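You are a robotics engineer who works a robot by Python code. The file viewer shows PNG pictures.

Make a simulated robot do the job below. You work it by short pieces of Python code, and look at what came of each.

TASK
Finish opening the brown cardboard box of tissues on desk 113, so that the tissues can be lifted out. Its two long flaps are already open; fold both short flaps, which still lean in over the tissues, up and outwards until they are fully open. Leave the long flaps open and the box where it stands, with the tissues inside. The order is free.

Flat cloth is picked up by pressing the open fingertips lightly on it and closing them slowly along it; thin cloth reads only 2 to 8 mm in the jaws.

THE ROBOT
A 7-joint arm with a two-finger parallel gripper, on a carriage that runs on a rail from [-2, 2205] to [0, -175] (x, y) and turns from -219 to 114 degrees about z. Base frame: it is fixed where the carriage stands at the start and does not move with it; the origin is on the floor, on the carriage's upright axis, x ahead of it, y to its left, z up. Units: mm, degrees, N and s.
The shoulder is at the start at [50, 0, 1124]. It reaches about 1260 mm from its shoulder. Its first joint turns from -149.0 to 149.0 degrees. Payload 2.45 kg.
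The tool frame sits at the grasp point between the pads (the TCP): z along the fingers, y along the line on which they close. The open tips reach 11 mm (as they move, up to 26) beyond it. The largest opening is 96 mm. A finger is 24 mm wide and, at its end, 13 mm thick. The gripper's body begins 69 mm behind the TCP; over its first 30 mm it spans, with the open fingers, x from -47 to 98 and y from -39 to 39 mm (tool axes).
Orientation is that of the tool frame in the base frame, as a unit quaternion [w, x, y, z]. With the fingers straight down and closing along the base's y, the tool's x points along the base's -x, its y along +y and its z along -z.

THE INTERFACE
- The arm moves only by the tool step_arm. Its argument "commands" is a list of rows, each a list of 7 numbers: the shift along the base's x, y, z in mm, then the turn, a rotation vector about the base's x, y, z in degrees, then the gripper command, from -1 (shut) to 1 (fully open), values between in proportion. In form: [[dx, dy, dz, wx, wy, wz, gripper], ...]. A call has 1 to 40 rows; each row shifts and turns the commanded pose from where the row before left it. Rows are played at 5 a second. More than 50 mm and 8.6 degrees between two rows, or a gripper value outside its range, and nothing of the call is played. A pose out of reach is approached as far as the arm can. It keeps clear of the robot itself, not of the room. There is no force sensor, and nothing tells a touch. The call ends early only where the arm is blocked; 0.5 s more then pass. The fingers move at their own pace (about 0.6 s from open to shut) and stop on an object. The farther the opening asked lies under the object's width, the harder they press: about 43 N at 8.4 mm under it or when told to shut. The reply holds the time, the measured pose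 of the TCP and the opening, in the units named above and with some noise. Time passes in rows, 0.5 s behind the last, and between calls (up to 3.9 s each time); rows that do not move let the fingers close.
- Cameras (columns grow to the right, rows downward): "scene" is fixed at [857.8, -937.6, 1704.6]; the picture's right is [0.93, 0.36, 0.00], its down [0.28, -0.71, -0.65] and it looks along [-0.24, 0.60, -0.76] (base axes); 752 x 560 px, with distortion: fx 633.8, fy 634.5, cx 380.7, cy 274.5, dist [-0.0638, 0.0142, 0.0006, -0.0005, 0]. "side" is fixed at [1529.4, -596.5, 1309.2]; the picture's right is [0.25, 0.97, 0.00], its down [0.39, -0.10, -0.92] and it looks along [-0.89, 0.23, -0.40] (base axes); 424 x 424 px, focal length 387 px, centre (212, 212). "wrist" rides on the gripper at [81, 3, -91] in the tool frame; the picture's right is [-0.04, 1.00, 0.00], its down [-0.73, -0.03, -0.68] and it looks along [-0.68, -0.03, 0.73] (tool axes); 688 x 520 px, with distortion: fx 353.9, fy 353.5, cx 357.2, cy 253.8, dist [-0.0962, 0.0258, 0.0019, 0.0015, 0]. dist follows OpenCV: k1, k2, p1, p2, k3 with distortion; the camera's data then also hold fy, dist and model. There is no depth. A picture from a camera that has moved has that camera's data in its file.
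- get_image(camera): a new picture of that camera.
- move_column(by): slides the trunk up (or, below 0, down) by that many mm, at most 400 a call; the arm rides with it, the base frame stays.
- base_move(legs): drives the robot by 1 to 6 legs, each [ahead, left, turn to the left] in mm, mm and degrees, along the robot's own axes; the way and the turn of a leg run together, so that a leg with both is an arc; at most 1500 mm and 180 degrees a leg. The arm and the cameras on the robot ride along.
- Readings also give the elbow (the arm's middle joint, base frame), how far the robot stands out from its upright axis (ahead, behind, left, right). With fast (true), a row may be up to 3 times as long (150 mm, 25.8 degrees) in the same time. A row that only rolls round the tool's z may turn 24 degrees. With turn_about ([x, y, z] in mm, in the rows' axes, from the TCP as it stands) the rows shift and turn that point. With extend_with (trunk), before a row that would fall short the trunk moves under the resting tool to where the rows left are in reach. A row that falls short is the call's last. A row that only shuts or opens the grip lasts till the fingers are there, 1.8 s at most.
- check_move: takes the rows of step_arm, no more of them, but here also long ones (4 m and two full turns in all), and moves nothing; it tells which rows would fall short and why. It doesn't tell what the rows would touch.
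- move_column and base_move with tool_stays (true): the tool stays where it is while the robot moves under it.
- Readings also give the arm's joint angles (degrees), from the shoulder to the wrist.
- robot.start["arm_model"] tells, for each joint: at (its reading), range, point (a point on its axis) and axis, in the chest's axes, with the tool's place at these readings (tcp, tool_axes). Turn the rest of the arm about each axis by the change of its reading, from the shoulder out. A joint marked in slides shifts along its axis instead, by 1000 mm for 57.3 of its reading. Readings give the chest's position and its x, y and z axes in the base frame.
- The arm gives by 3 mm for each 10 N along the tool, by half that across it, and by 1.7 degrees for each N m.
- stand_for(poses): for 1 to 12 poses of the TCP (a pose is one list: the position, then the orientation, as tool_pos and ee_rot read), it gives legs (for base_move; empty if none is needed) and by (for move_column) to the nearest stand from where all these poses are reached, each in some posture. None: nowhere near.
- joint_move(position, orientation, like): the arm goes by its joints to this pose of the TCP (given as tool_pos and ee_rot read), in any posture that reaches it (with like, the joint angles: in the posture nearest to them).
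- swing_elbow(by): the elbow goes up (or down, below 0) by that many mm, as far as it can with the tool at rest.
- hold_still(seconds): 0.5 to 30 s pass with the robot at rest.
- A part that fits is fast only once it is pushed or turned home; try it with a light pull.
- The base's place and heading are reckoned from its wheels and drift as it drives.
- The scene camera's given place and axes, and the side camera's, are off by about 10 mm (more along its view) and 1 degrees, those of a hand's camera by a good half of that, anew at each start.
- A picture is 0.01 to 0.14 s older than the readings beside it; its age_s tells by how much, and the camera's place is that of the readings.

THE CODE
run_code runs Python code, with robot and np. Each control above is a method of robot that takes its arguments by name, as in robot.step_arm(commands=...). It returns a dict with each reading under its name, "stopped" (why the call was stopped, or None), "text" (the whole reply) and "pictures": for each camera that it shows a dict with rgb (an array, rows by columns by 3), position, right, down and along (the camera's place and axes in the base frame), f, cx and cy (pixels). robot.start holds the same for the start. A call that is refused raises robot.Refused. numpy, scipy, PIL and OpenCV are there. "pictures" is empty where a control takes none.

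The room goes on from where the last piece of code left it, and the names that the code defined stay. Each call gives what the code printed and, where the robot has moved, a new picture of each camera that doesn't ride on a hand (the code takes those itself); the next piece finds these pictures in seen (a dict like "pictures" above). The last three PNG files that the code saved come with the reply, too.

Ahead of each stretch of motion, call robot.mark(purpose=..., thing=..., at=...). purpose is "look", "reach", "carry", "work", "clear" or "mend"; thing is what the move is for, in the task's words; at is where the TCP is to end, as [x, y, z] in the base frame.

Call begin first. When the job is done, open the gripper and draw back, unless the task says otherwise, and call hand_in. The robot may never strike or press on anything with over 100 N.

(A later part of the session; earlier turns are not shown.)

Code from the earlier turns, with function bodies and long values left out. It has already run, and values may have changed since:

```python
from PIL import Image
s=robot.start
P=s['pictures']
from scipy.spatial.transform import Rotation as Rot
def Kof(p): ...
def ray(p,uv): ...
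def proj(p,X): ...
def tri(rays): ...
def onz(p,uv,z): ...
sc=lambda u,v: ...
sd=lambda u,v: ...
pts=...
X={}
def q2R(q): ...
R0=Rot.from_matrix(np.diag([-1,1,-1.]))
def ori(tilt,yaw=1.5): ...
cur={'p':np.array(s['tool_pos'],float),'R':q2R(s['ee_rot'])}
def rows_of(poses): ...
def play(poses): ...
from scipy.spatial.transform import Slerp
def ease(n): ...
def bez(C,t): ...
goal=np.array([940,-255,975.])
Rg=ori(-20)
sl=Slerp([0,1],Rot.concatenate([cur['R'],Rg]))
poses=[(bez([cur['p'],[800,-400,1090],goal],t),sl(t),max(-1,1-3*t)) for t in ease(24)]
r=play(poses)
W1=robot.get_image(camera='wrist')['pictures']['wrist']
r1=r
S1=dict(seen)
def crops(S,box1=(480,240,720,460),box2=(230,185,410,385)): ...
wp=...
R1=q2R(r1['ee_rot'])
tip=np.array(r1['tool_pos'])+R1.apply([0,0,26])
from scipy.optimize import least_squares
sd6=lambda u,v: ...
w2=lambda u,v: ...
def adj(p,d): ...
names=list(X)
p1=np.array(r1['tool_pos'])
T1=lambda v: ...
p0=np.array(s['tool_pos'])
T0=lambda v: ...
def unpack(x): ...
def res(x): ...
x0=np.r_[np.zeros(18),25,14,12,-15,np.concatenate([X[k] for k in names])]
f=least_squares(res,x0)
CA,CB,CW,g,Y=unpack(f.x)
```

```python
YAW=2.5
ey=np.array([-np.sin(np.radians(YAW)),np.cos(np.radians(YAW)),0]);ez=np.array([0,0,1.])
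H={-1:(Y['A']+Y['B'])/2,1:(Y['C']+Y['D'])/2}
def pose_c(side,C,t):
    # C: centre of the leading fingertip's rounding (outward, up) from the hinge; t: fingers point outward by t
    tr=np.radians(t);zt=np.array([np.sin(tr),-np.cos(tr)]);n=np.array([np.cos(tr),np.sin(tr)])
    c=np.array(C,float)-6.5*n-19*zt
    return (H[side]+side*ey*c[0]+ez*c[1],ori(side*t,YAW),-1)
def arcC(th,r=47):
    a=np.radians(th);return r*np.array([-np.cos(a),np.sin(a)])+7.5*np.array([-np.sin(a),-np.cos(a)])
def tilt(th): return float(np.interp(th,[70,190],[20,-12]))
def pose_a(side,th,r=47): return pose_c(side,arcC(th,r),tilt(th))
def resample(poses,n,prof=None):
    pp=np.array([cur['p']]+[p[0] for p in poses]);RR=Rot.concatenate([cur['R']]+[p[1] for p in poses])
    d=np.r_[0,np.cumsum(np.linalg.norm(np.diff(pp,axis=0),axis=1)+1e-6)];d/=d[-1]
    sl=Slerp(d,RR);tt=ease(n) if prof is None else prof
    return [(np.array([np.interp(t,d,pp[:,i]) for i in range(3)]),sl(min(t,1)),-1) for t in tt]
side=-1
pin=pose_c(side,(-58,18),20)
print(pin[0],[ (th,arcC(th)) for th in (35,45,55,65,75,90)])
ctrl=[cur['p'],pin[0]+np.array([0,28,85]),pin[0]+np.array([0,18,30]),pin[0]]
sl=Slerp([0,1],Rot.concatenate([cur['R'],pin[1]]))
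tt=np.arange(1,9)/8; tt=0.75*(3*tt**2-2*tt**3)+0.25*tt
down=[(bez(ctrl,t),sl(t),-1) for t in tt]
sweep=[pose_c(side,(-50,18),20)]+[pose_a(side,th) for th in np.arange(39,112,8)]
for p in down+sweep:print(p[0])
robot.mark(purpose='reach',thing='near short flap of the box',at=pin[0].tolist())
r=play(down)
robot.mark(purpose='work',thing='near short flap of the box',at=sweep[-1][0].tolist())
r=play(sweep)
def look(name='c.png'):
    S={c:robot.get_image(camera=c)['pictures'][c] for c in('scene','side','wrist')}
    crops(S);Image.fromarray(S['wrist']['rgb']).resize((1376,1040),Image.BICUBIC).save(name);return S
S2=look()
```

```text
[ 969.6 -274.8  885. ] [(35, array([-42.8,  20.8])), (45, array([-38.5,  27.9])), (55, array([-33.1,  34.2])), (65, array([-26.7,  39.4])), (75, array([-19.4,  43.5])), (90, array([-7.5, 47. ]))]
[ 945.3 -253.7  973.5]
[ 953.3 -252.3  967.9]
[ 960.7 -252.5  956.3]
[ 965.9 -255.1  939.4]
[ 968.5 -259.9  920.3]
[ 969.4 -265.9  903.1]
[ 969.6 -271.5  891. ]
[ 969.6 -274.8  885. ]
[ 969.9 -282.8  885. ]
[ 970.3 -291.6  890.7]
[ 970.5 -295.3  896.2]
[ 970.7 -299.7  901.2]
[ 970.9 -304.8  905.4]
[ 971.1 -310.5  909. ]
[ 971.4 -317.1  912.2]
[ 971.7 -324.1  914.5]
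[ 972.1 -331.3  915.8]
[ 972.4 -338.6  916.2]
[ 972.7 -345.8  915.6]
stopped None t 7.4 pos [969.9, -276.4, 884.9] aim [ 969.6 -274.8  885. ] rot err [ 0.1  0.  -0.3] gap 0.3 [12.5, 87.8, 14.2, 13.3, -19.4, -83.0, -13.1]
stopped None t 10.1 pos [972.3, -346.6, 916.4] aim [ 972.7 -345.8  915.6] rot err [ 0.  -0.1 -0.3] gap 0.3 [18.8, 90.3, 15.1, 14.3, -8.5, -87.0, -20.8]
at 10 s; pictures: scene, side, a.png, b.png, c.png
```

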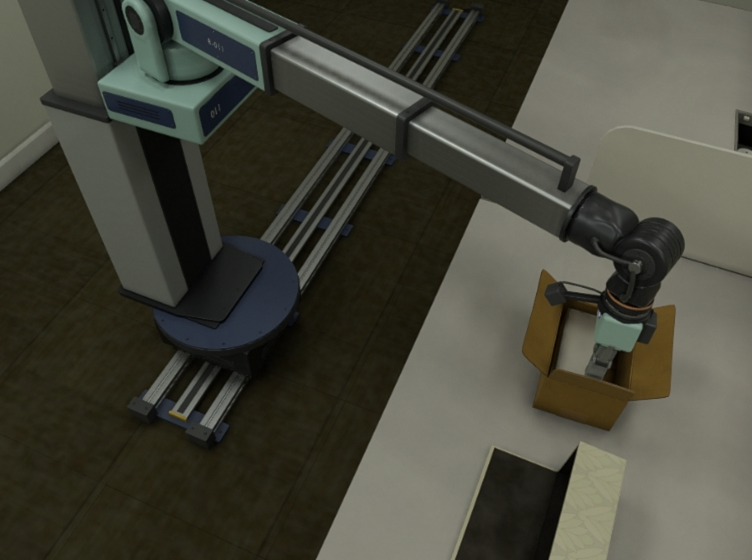

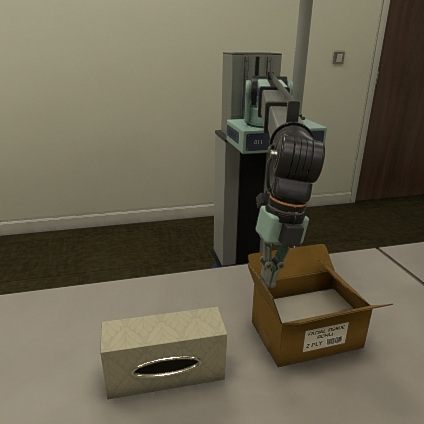

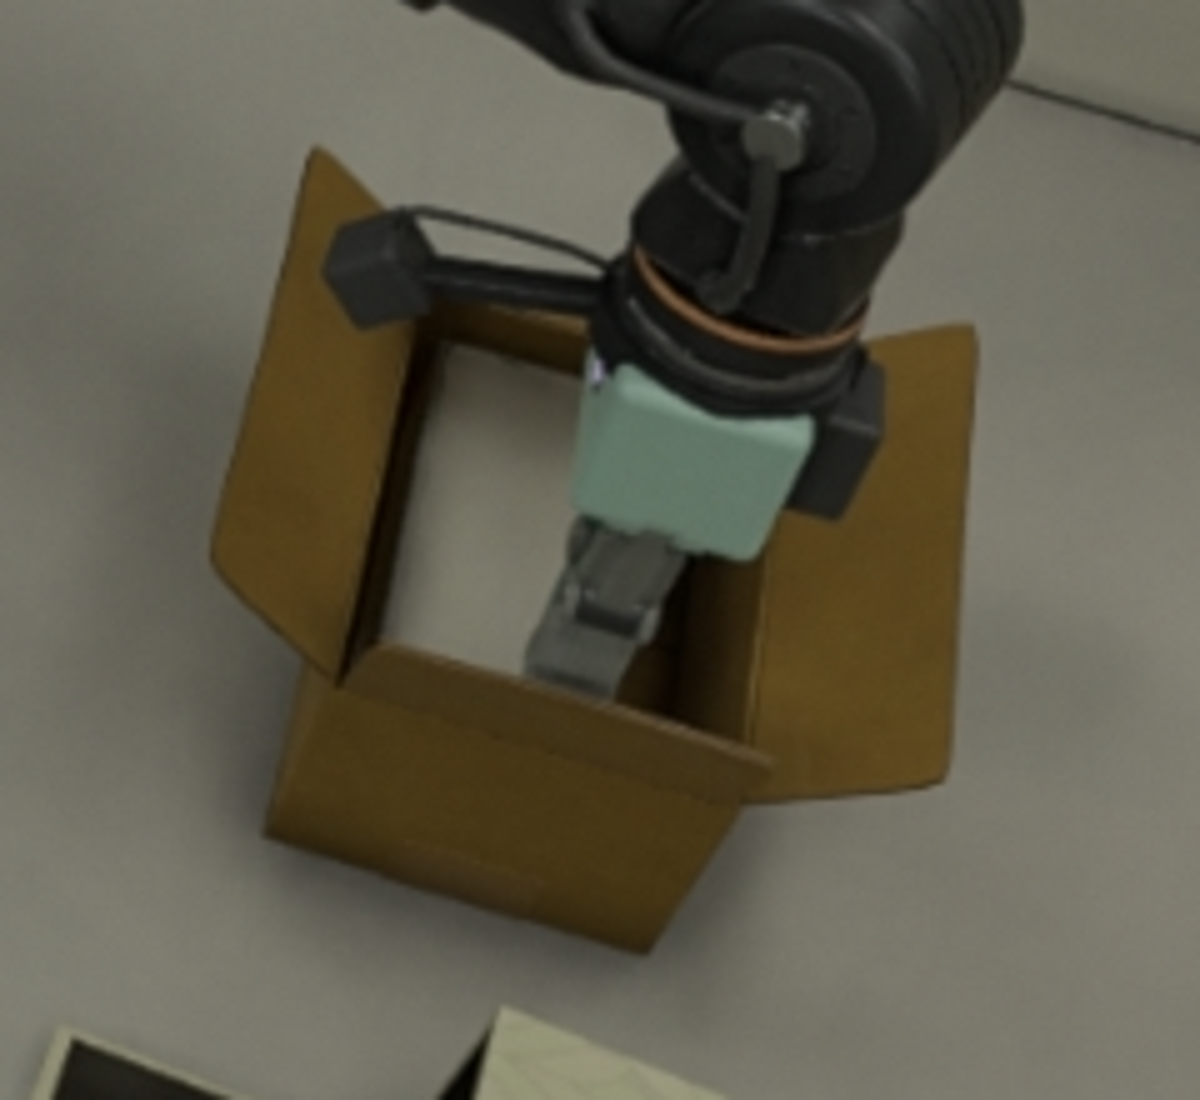

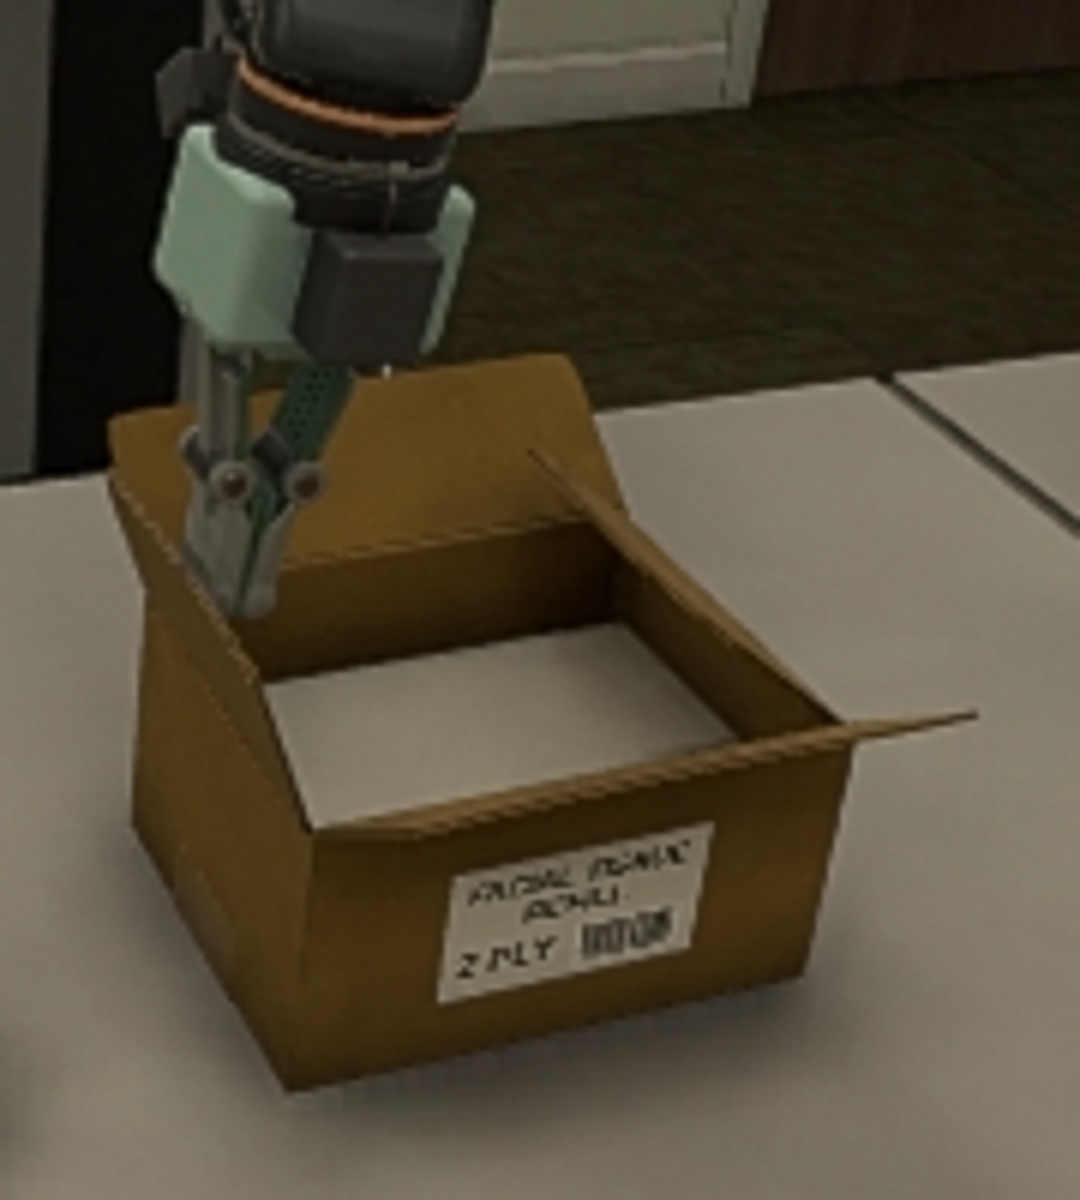

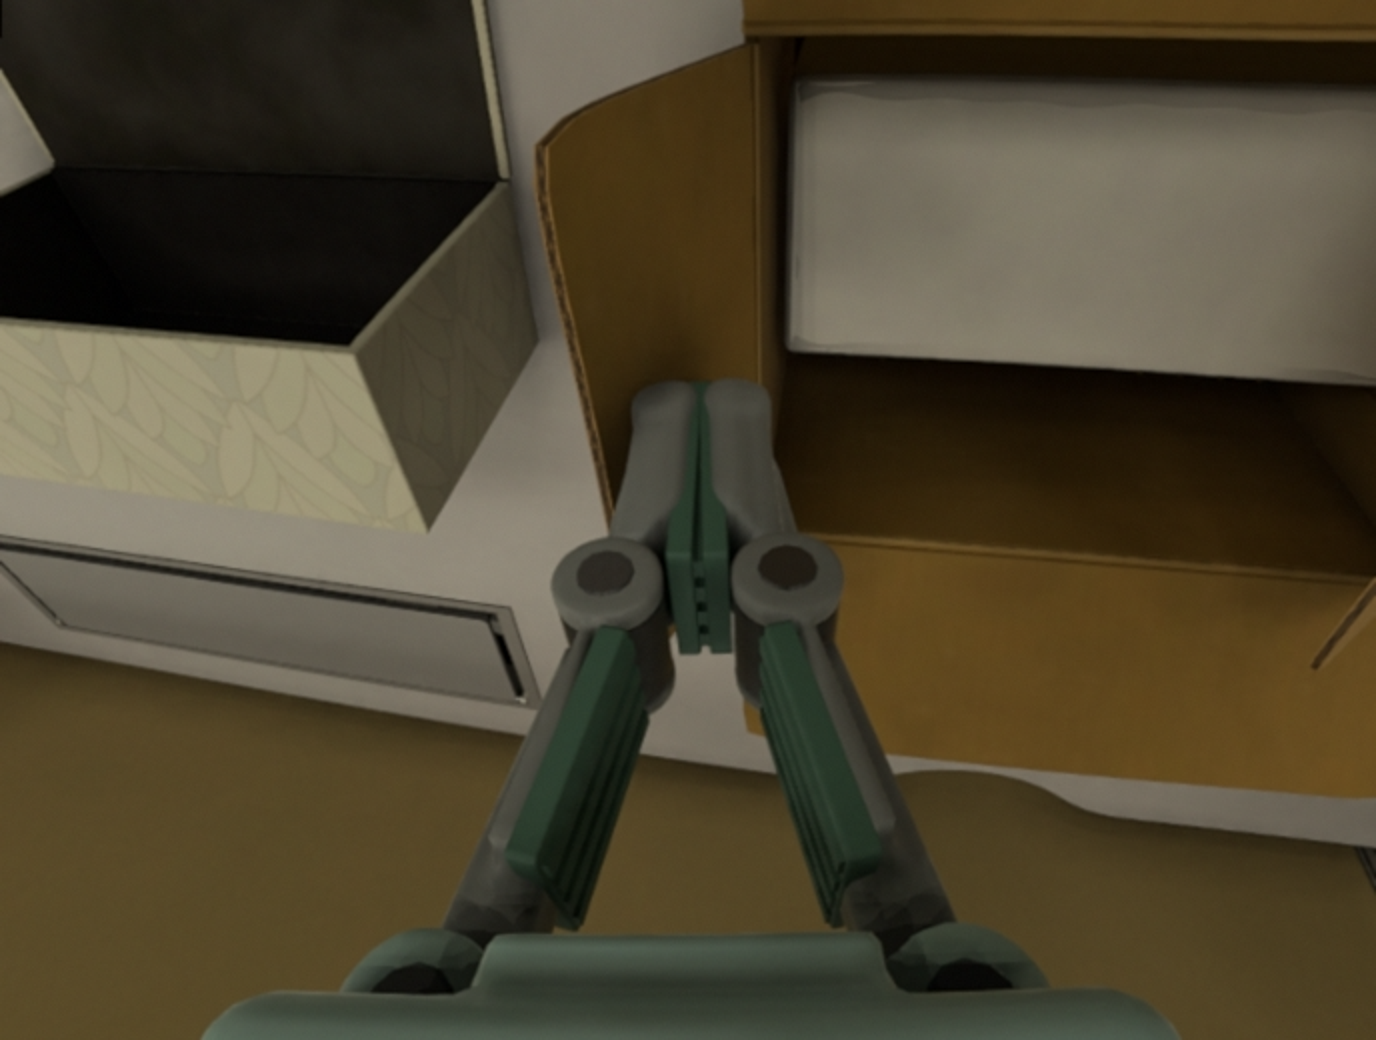

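```python
sweep=[pose_a(side,th) for th in np.arange(119,184,8)]
robot.mark(purpose='work',thing='near short flap of the box',at=sweep[-1][0].tolist())
r=play(sweep)
S3=look()
def flapcurve(S,cam,side,corner,ths):
    C={'scene':CA,'side':CB}[cam]
    out=[]
    for th in ths:
        a=np.radians(th);p=Y[corner]+61.5*(-np.cos(a)*side*ey+np.sin(a)*ez)
        uv=proj(C,p)[0]
        out.append((th,tuple(np.round((uv+.5-([480,240] if cam=='scene' else [230,185]))*(5 if cam=='scene' else 6)).astype(int).tolist())))
    return out
print(flapcurve(S3,'side',-1,'B',range(110,211,10)));print(flapcurve(S3,'scene',-1,'B',range(110,211,10)))
```

```text
stopped None t 12.5 pos [974.6, -390.2, 877.6] aim [ 974.6 -389.6  876.2] rot err [ 0.1  0.  -0.3] gap 0.3 [24.9, 88.1, 16.5, 15.7, 9.1, -92.8, -27.1]
[(110, (265, 680)), (120, (232, 699)), (130, (202, 723)), (140, (175, 749)), (150, (153, 778)), (160, (136, 809)), (170, (125, 840)), (180, (120, 870)), (190, (121, 899)), (200, (128, 926)), (210, (141, 949))]
[(110, (793, 764)), (120, (785, 799)), (130, (775, 835)), (140, (764, 870)), (150, (753, 903)), (160, (741, 932)), (170, (729, 956)), (180, (717, 976)), (190, (707, 989)), (200, (697, 997)), (210, (689, 999))]
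at 13 s; pictures: scene, side, a.png, b.png, c.png
```

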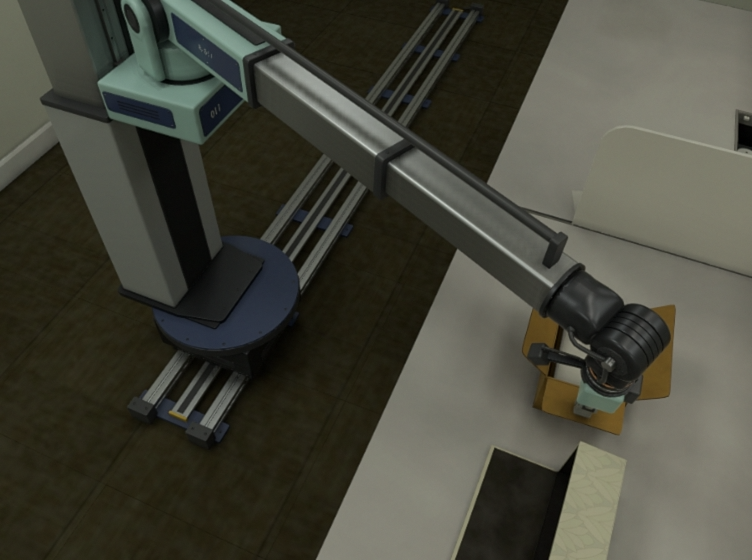

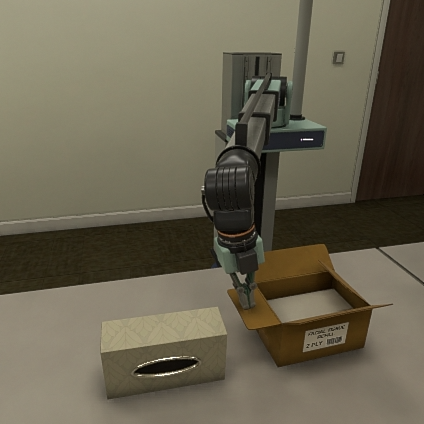

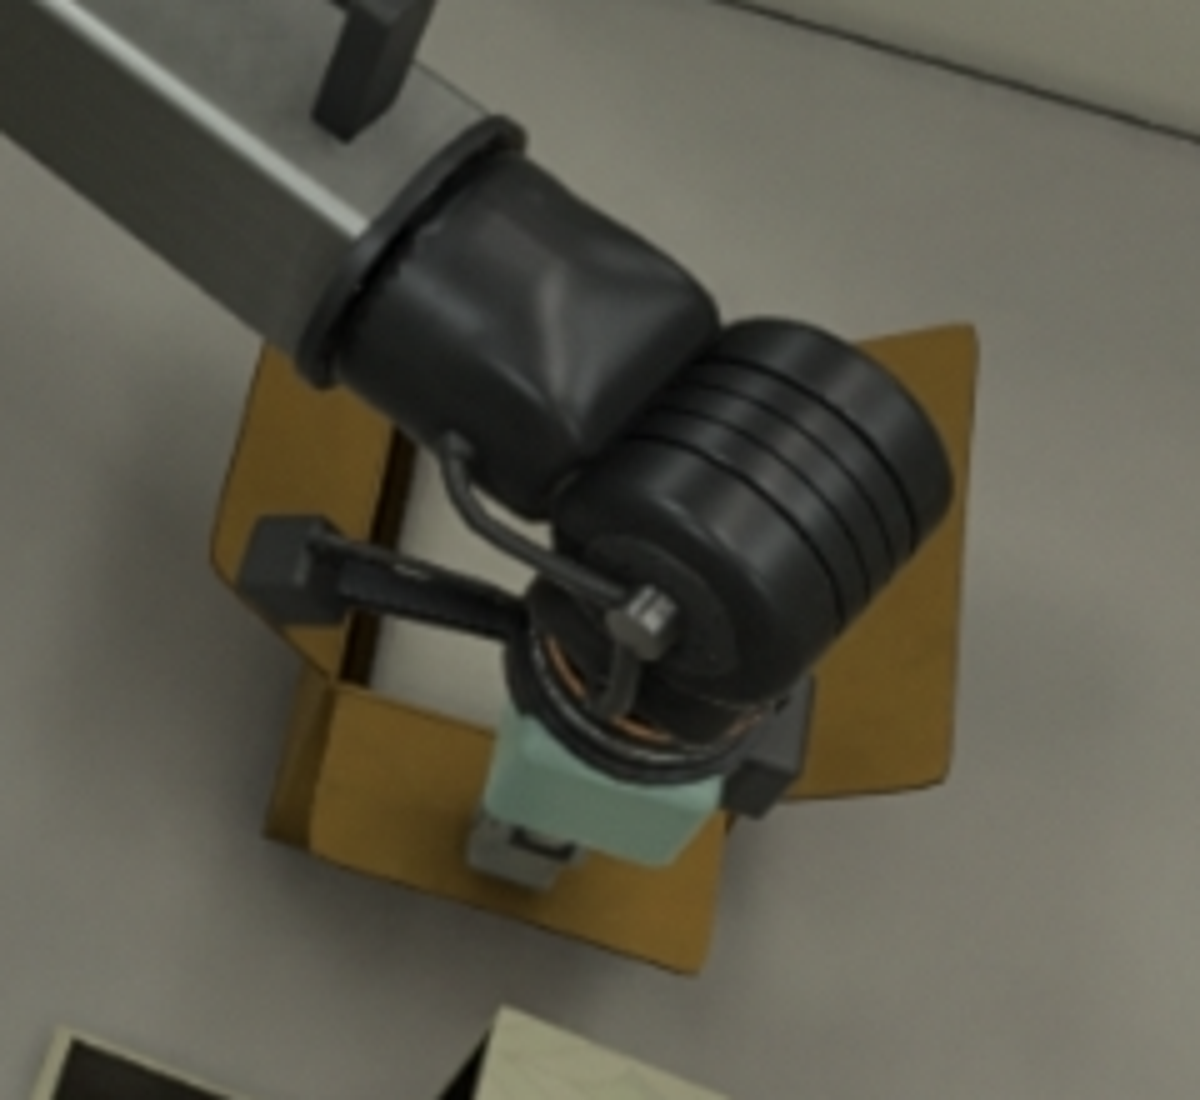

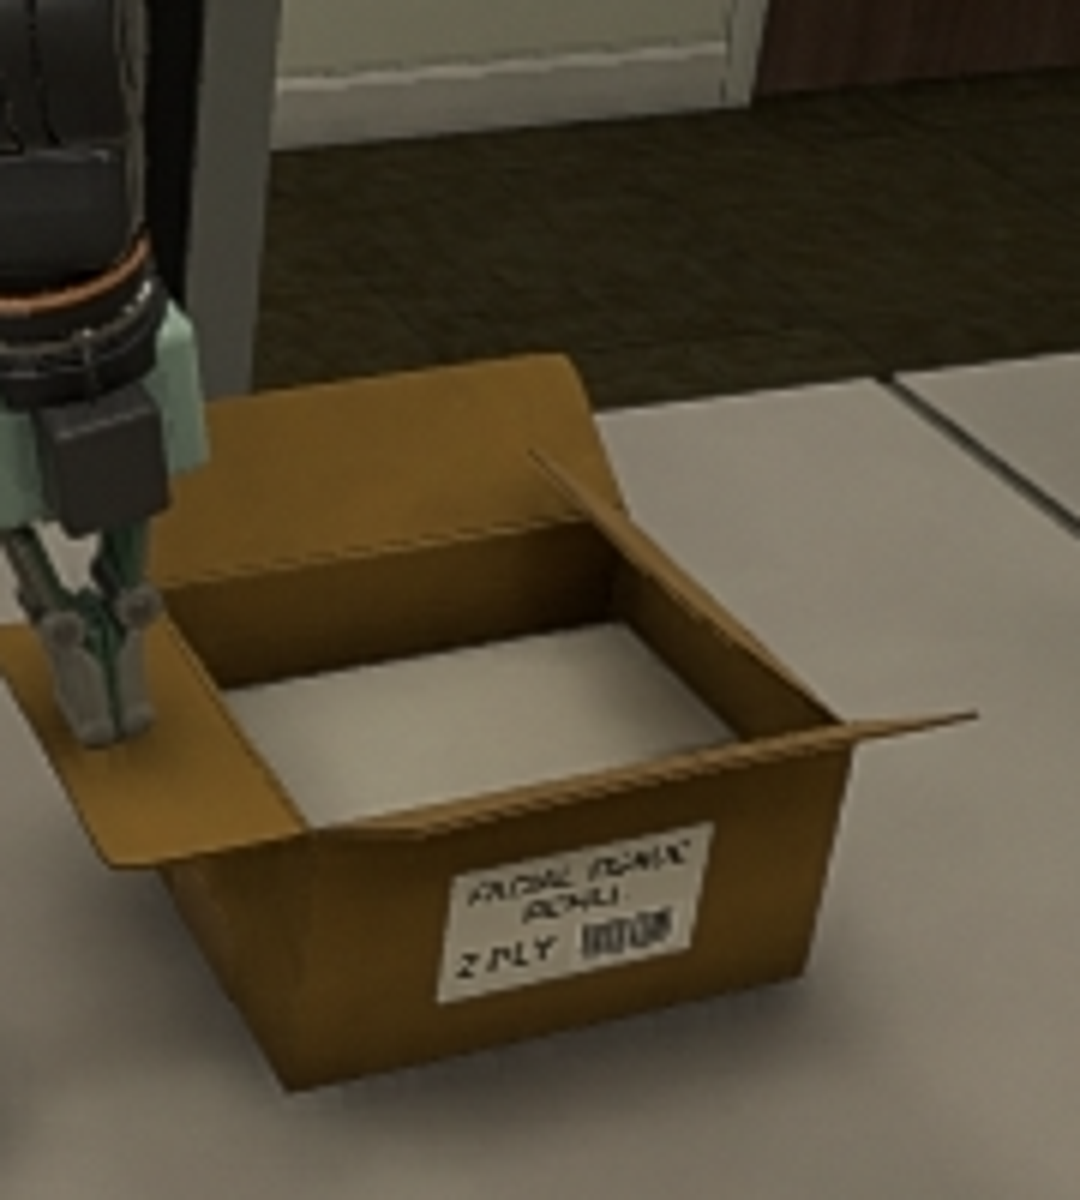

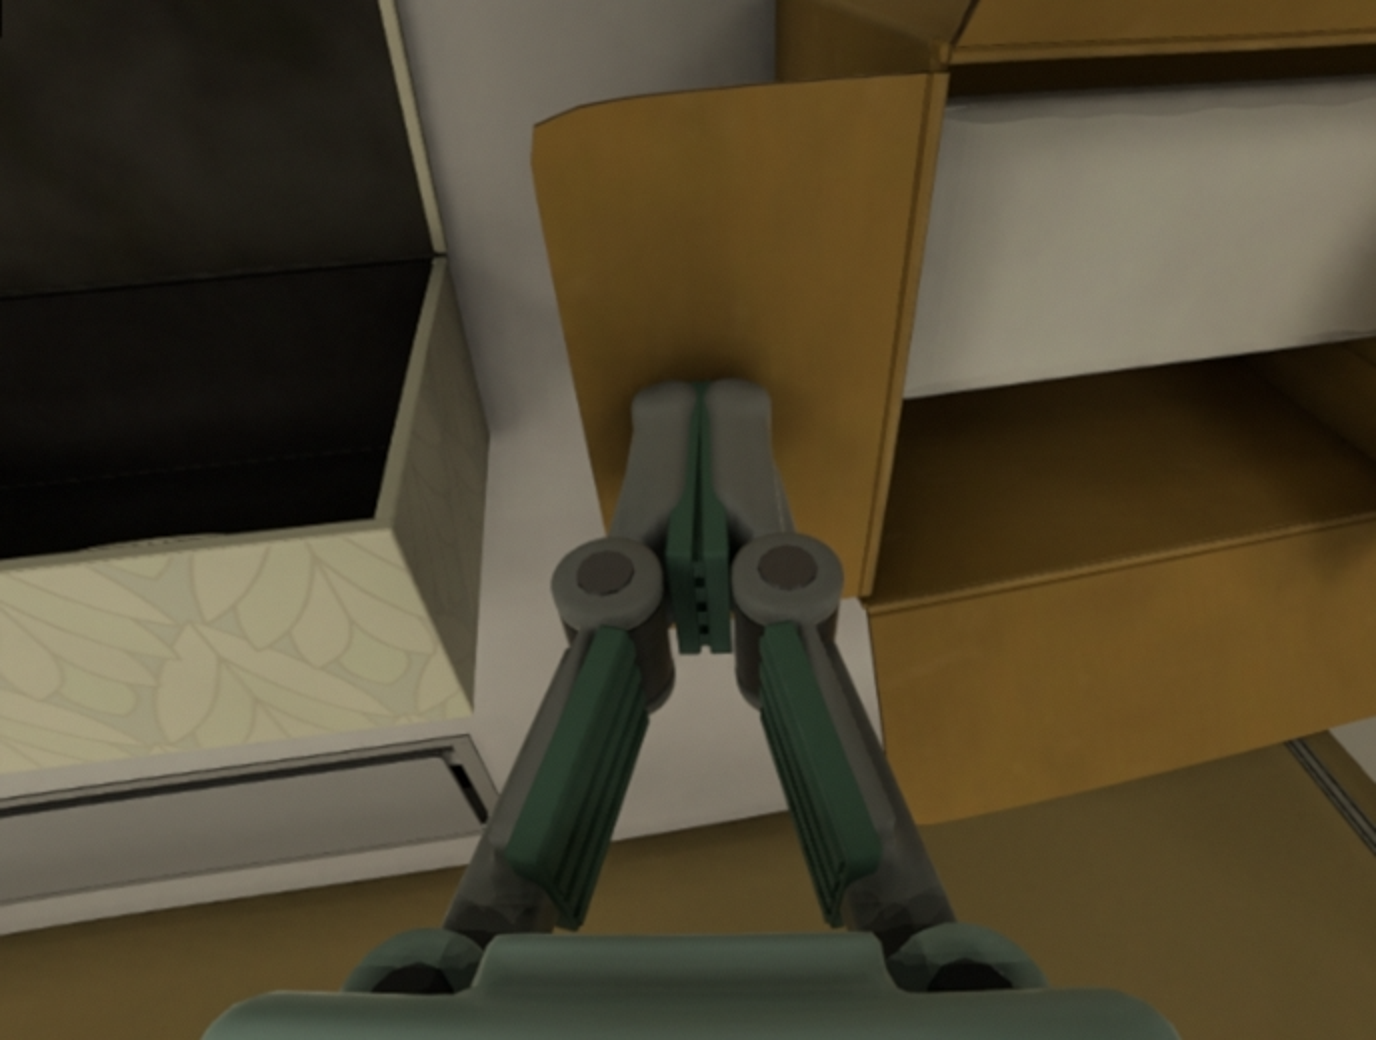

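```python
back=[pose_c(-1,arcC(th,rr),t) for th,rr,t in [(178,47,-10.5),(168,47,-11),(156,47,-12),(143,48,-13),(130,50,-14),(117,53,-15),(105,56,-16)]]
for p in back:print(p[0])
robot.mark(purpose='clear',thing='near short flap of the box',at=back[-1][0].tolist())
r=play(back)
S4=look()
```

```text
[ 974.6 -389.1  880.3]
[ 974.5 -387.   888.3]
[ 974.3 -382.8  897.2]
[ 974.1 -377.1  906.2]
[ 973.7 -370.   914.5]
[ 973.4 -361.4  922. ]
[ 972.9 -351.6  927.4]
stopped None t 14.5 pos [970.2, -351.7, 926.5] aim [ 972.9 -351.6  927.4] rot err [-0.  -0.1 -0.3] gap 0.3 [24.1, 90.6, 16.2, 15.4, 14.5, -97.6, -25.3]
at 14 s; pictures: scene, side, a.png, b.png, c.png
```

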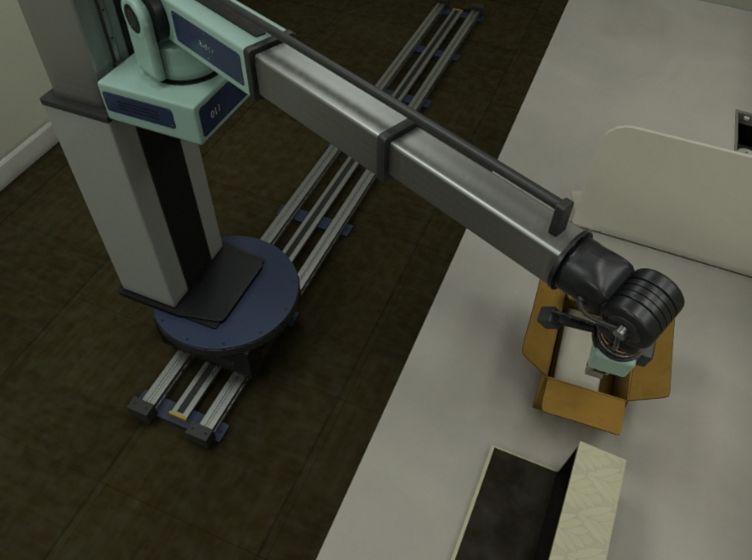

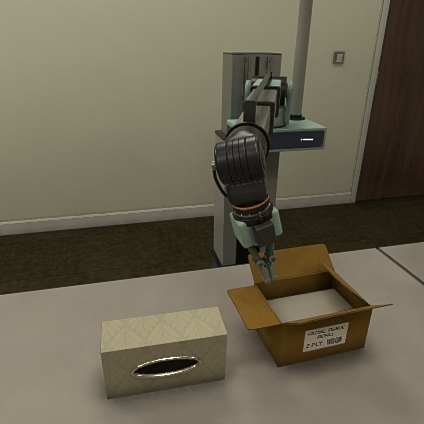

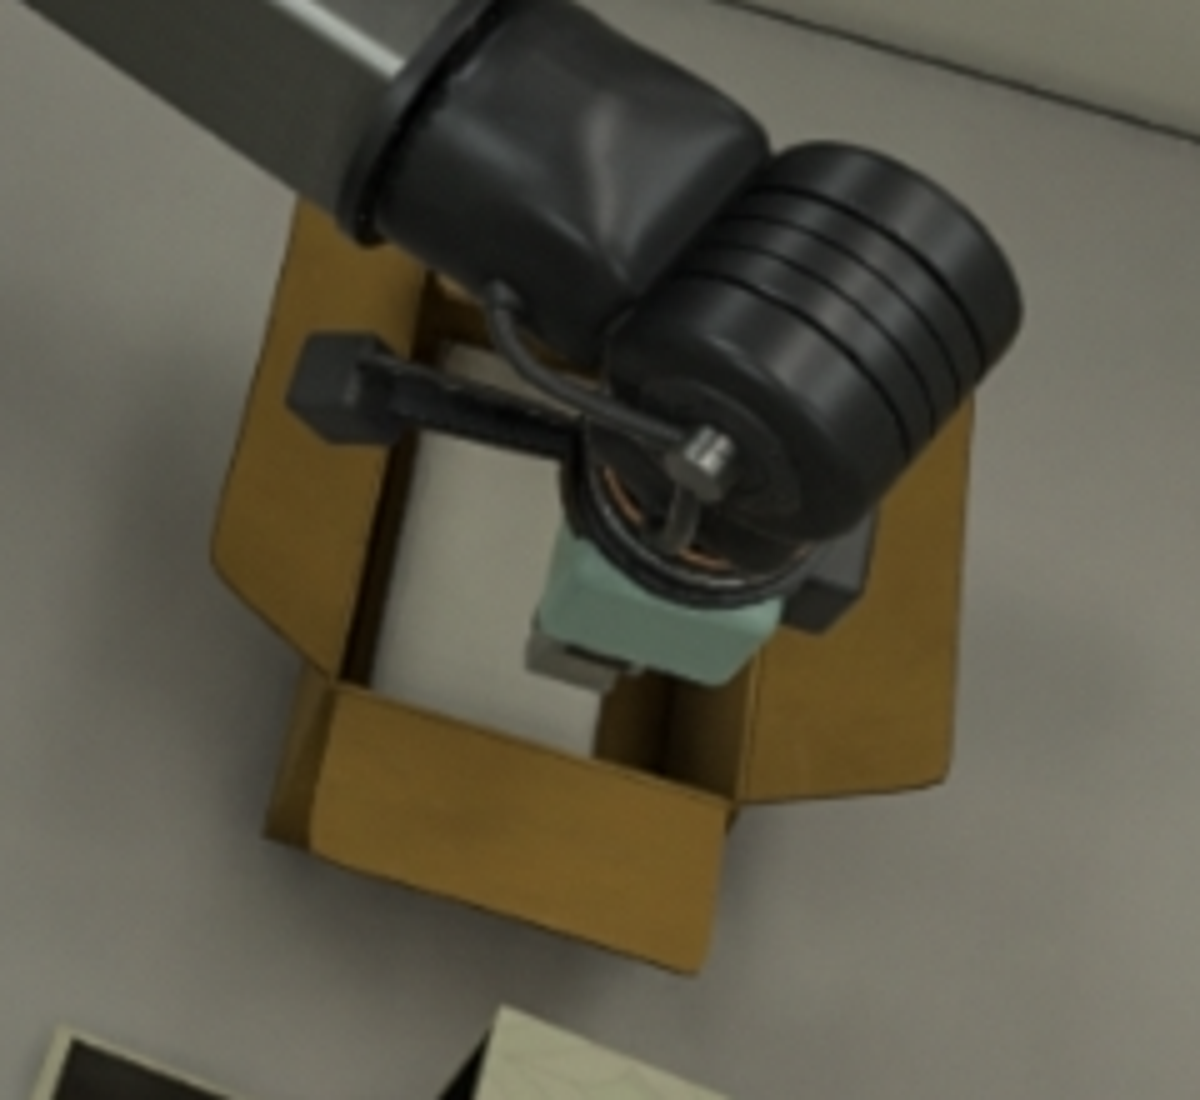

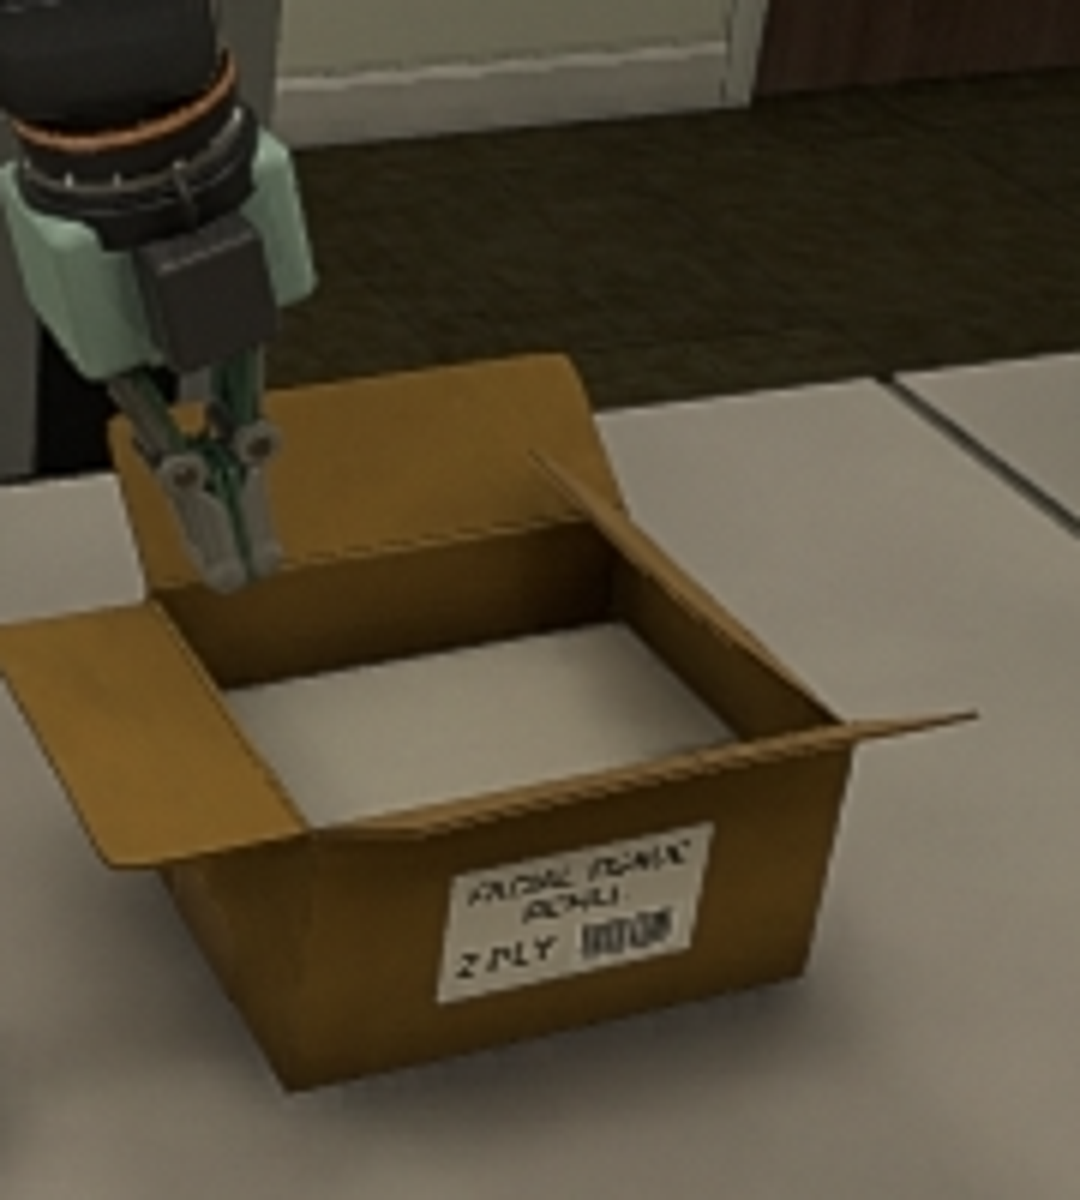

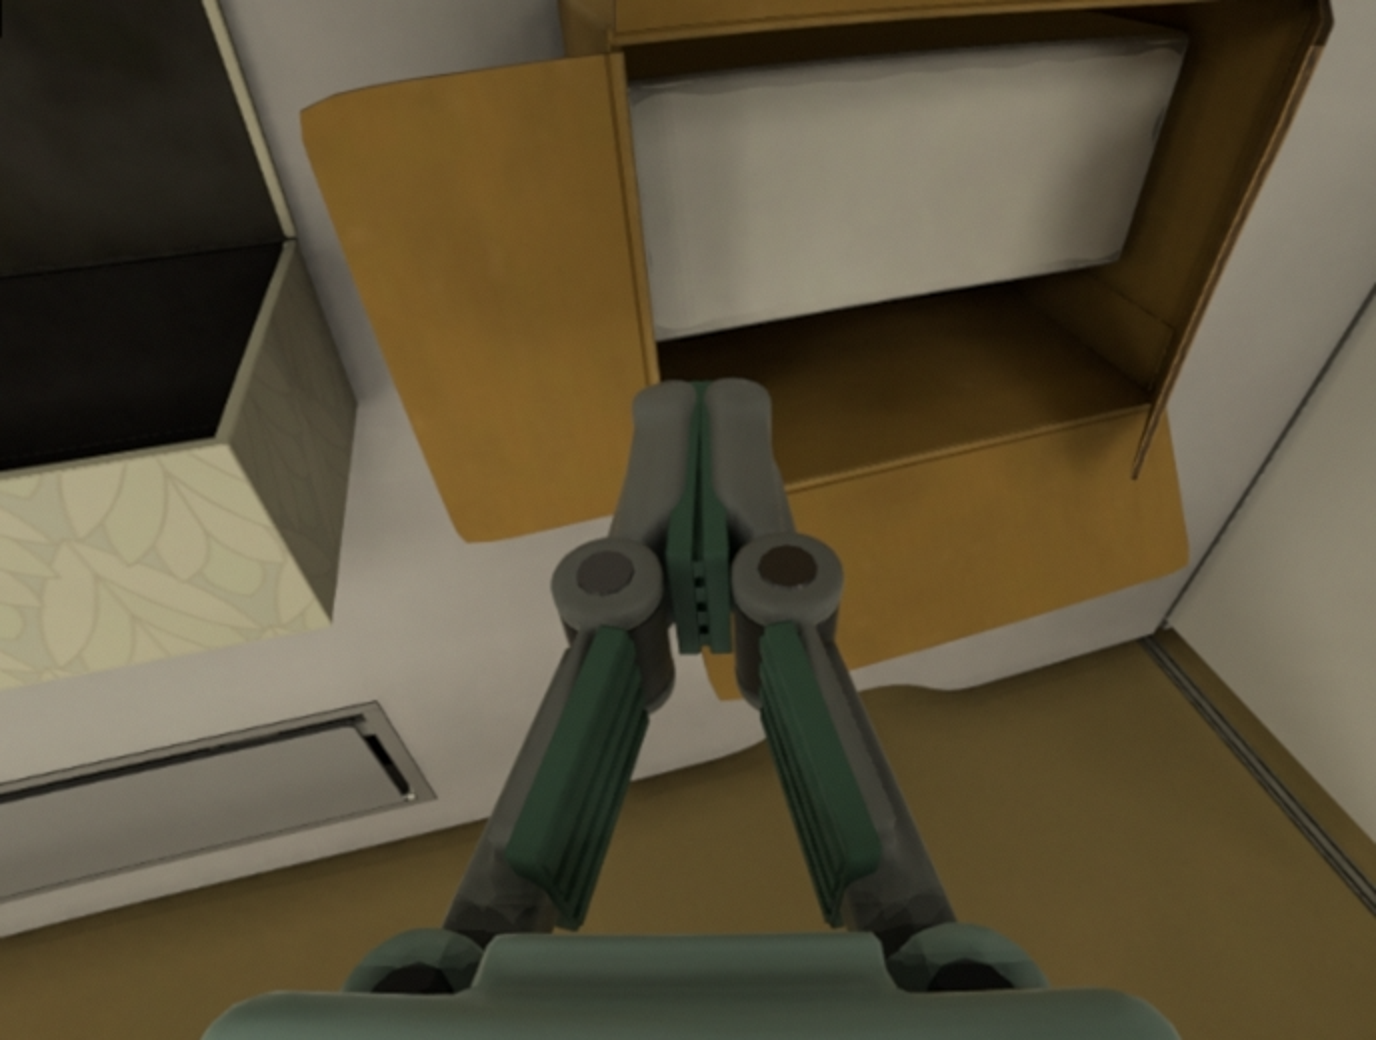

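```python
side=1
pin=pose_c(side,(-58,18),20)
ctrl=[cur['p'],cur['p']+np.array([-1,35,8]),pin[0]+np.array([2,-45,0]),pin[0]]
sl=Slerp([0,1],Rot.concatenate([cur['R'],pin[1]]))
tt=np.arange(1,9)/8; tt=0.6*(3*tt**2-2*tt**3)+0.4*tt
down=[(bez(ctrl,t),sl(t),-1) for t in tt]
sweep=[pose_c(side,(-50,18),20)]+[pose_a(side,th) for th in list(np.arange(39,176,8))+[180]]
print(robot.check_move(commands=rows_of(down+sweep))['text'])
for p in down:print(p[0])
robot.mark(purpose='reach',thing='far short flap of the box',at=pin[0].tolist())
r=play(down)
robot.mark(purpose='work',thing='far short flap of the box',at=sweep[-1][0].tolist())
r=play(sweep)
S5=look()
```

```text
every row is in reach
[ 972.7 -343.5  928.3]
[ 972.2 -330.6  926.3]
[ 971.5 -314.   919.5]
[ 970.5 -294.9  909.1]
[ 969.5 -275.1  898. ]
[ 968.6 -256.5  889.6]
[ 967.8 -240.9  885.5]
[ 967.4 -230.8  884.7]
stopped None t 16.5 pos [966.0, -230.8, 884.7] aim [ 967.4 -230.8  884.7] rot err [-0.3  0.2 -0.3] gap 0.3 [18.3, 87.9, 15.0, 14.2, 18.4, -95.0, -20.1]
stopped None t 21.0 pos [960.8, -117.1, 878.4] aim [ 962.4 -116.6  878.4] rot err [ 0.   0.1 -0.3] gap 0.3 [5.1, 88.0, 13.4, 12.7, -9.2, -86.9, -7.0]
at 21 s; pictures: scene, side, a.png, b.png, c.png
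```

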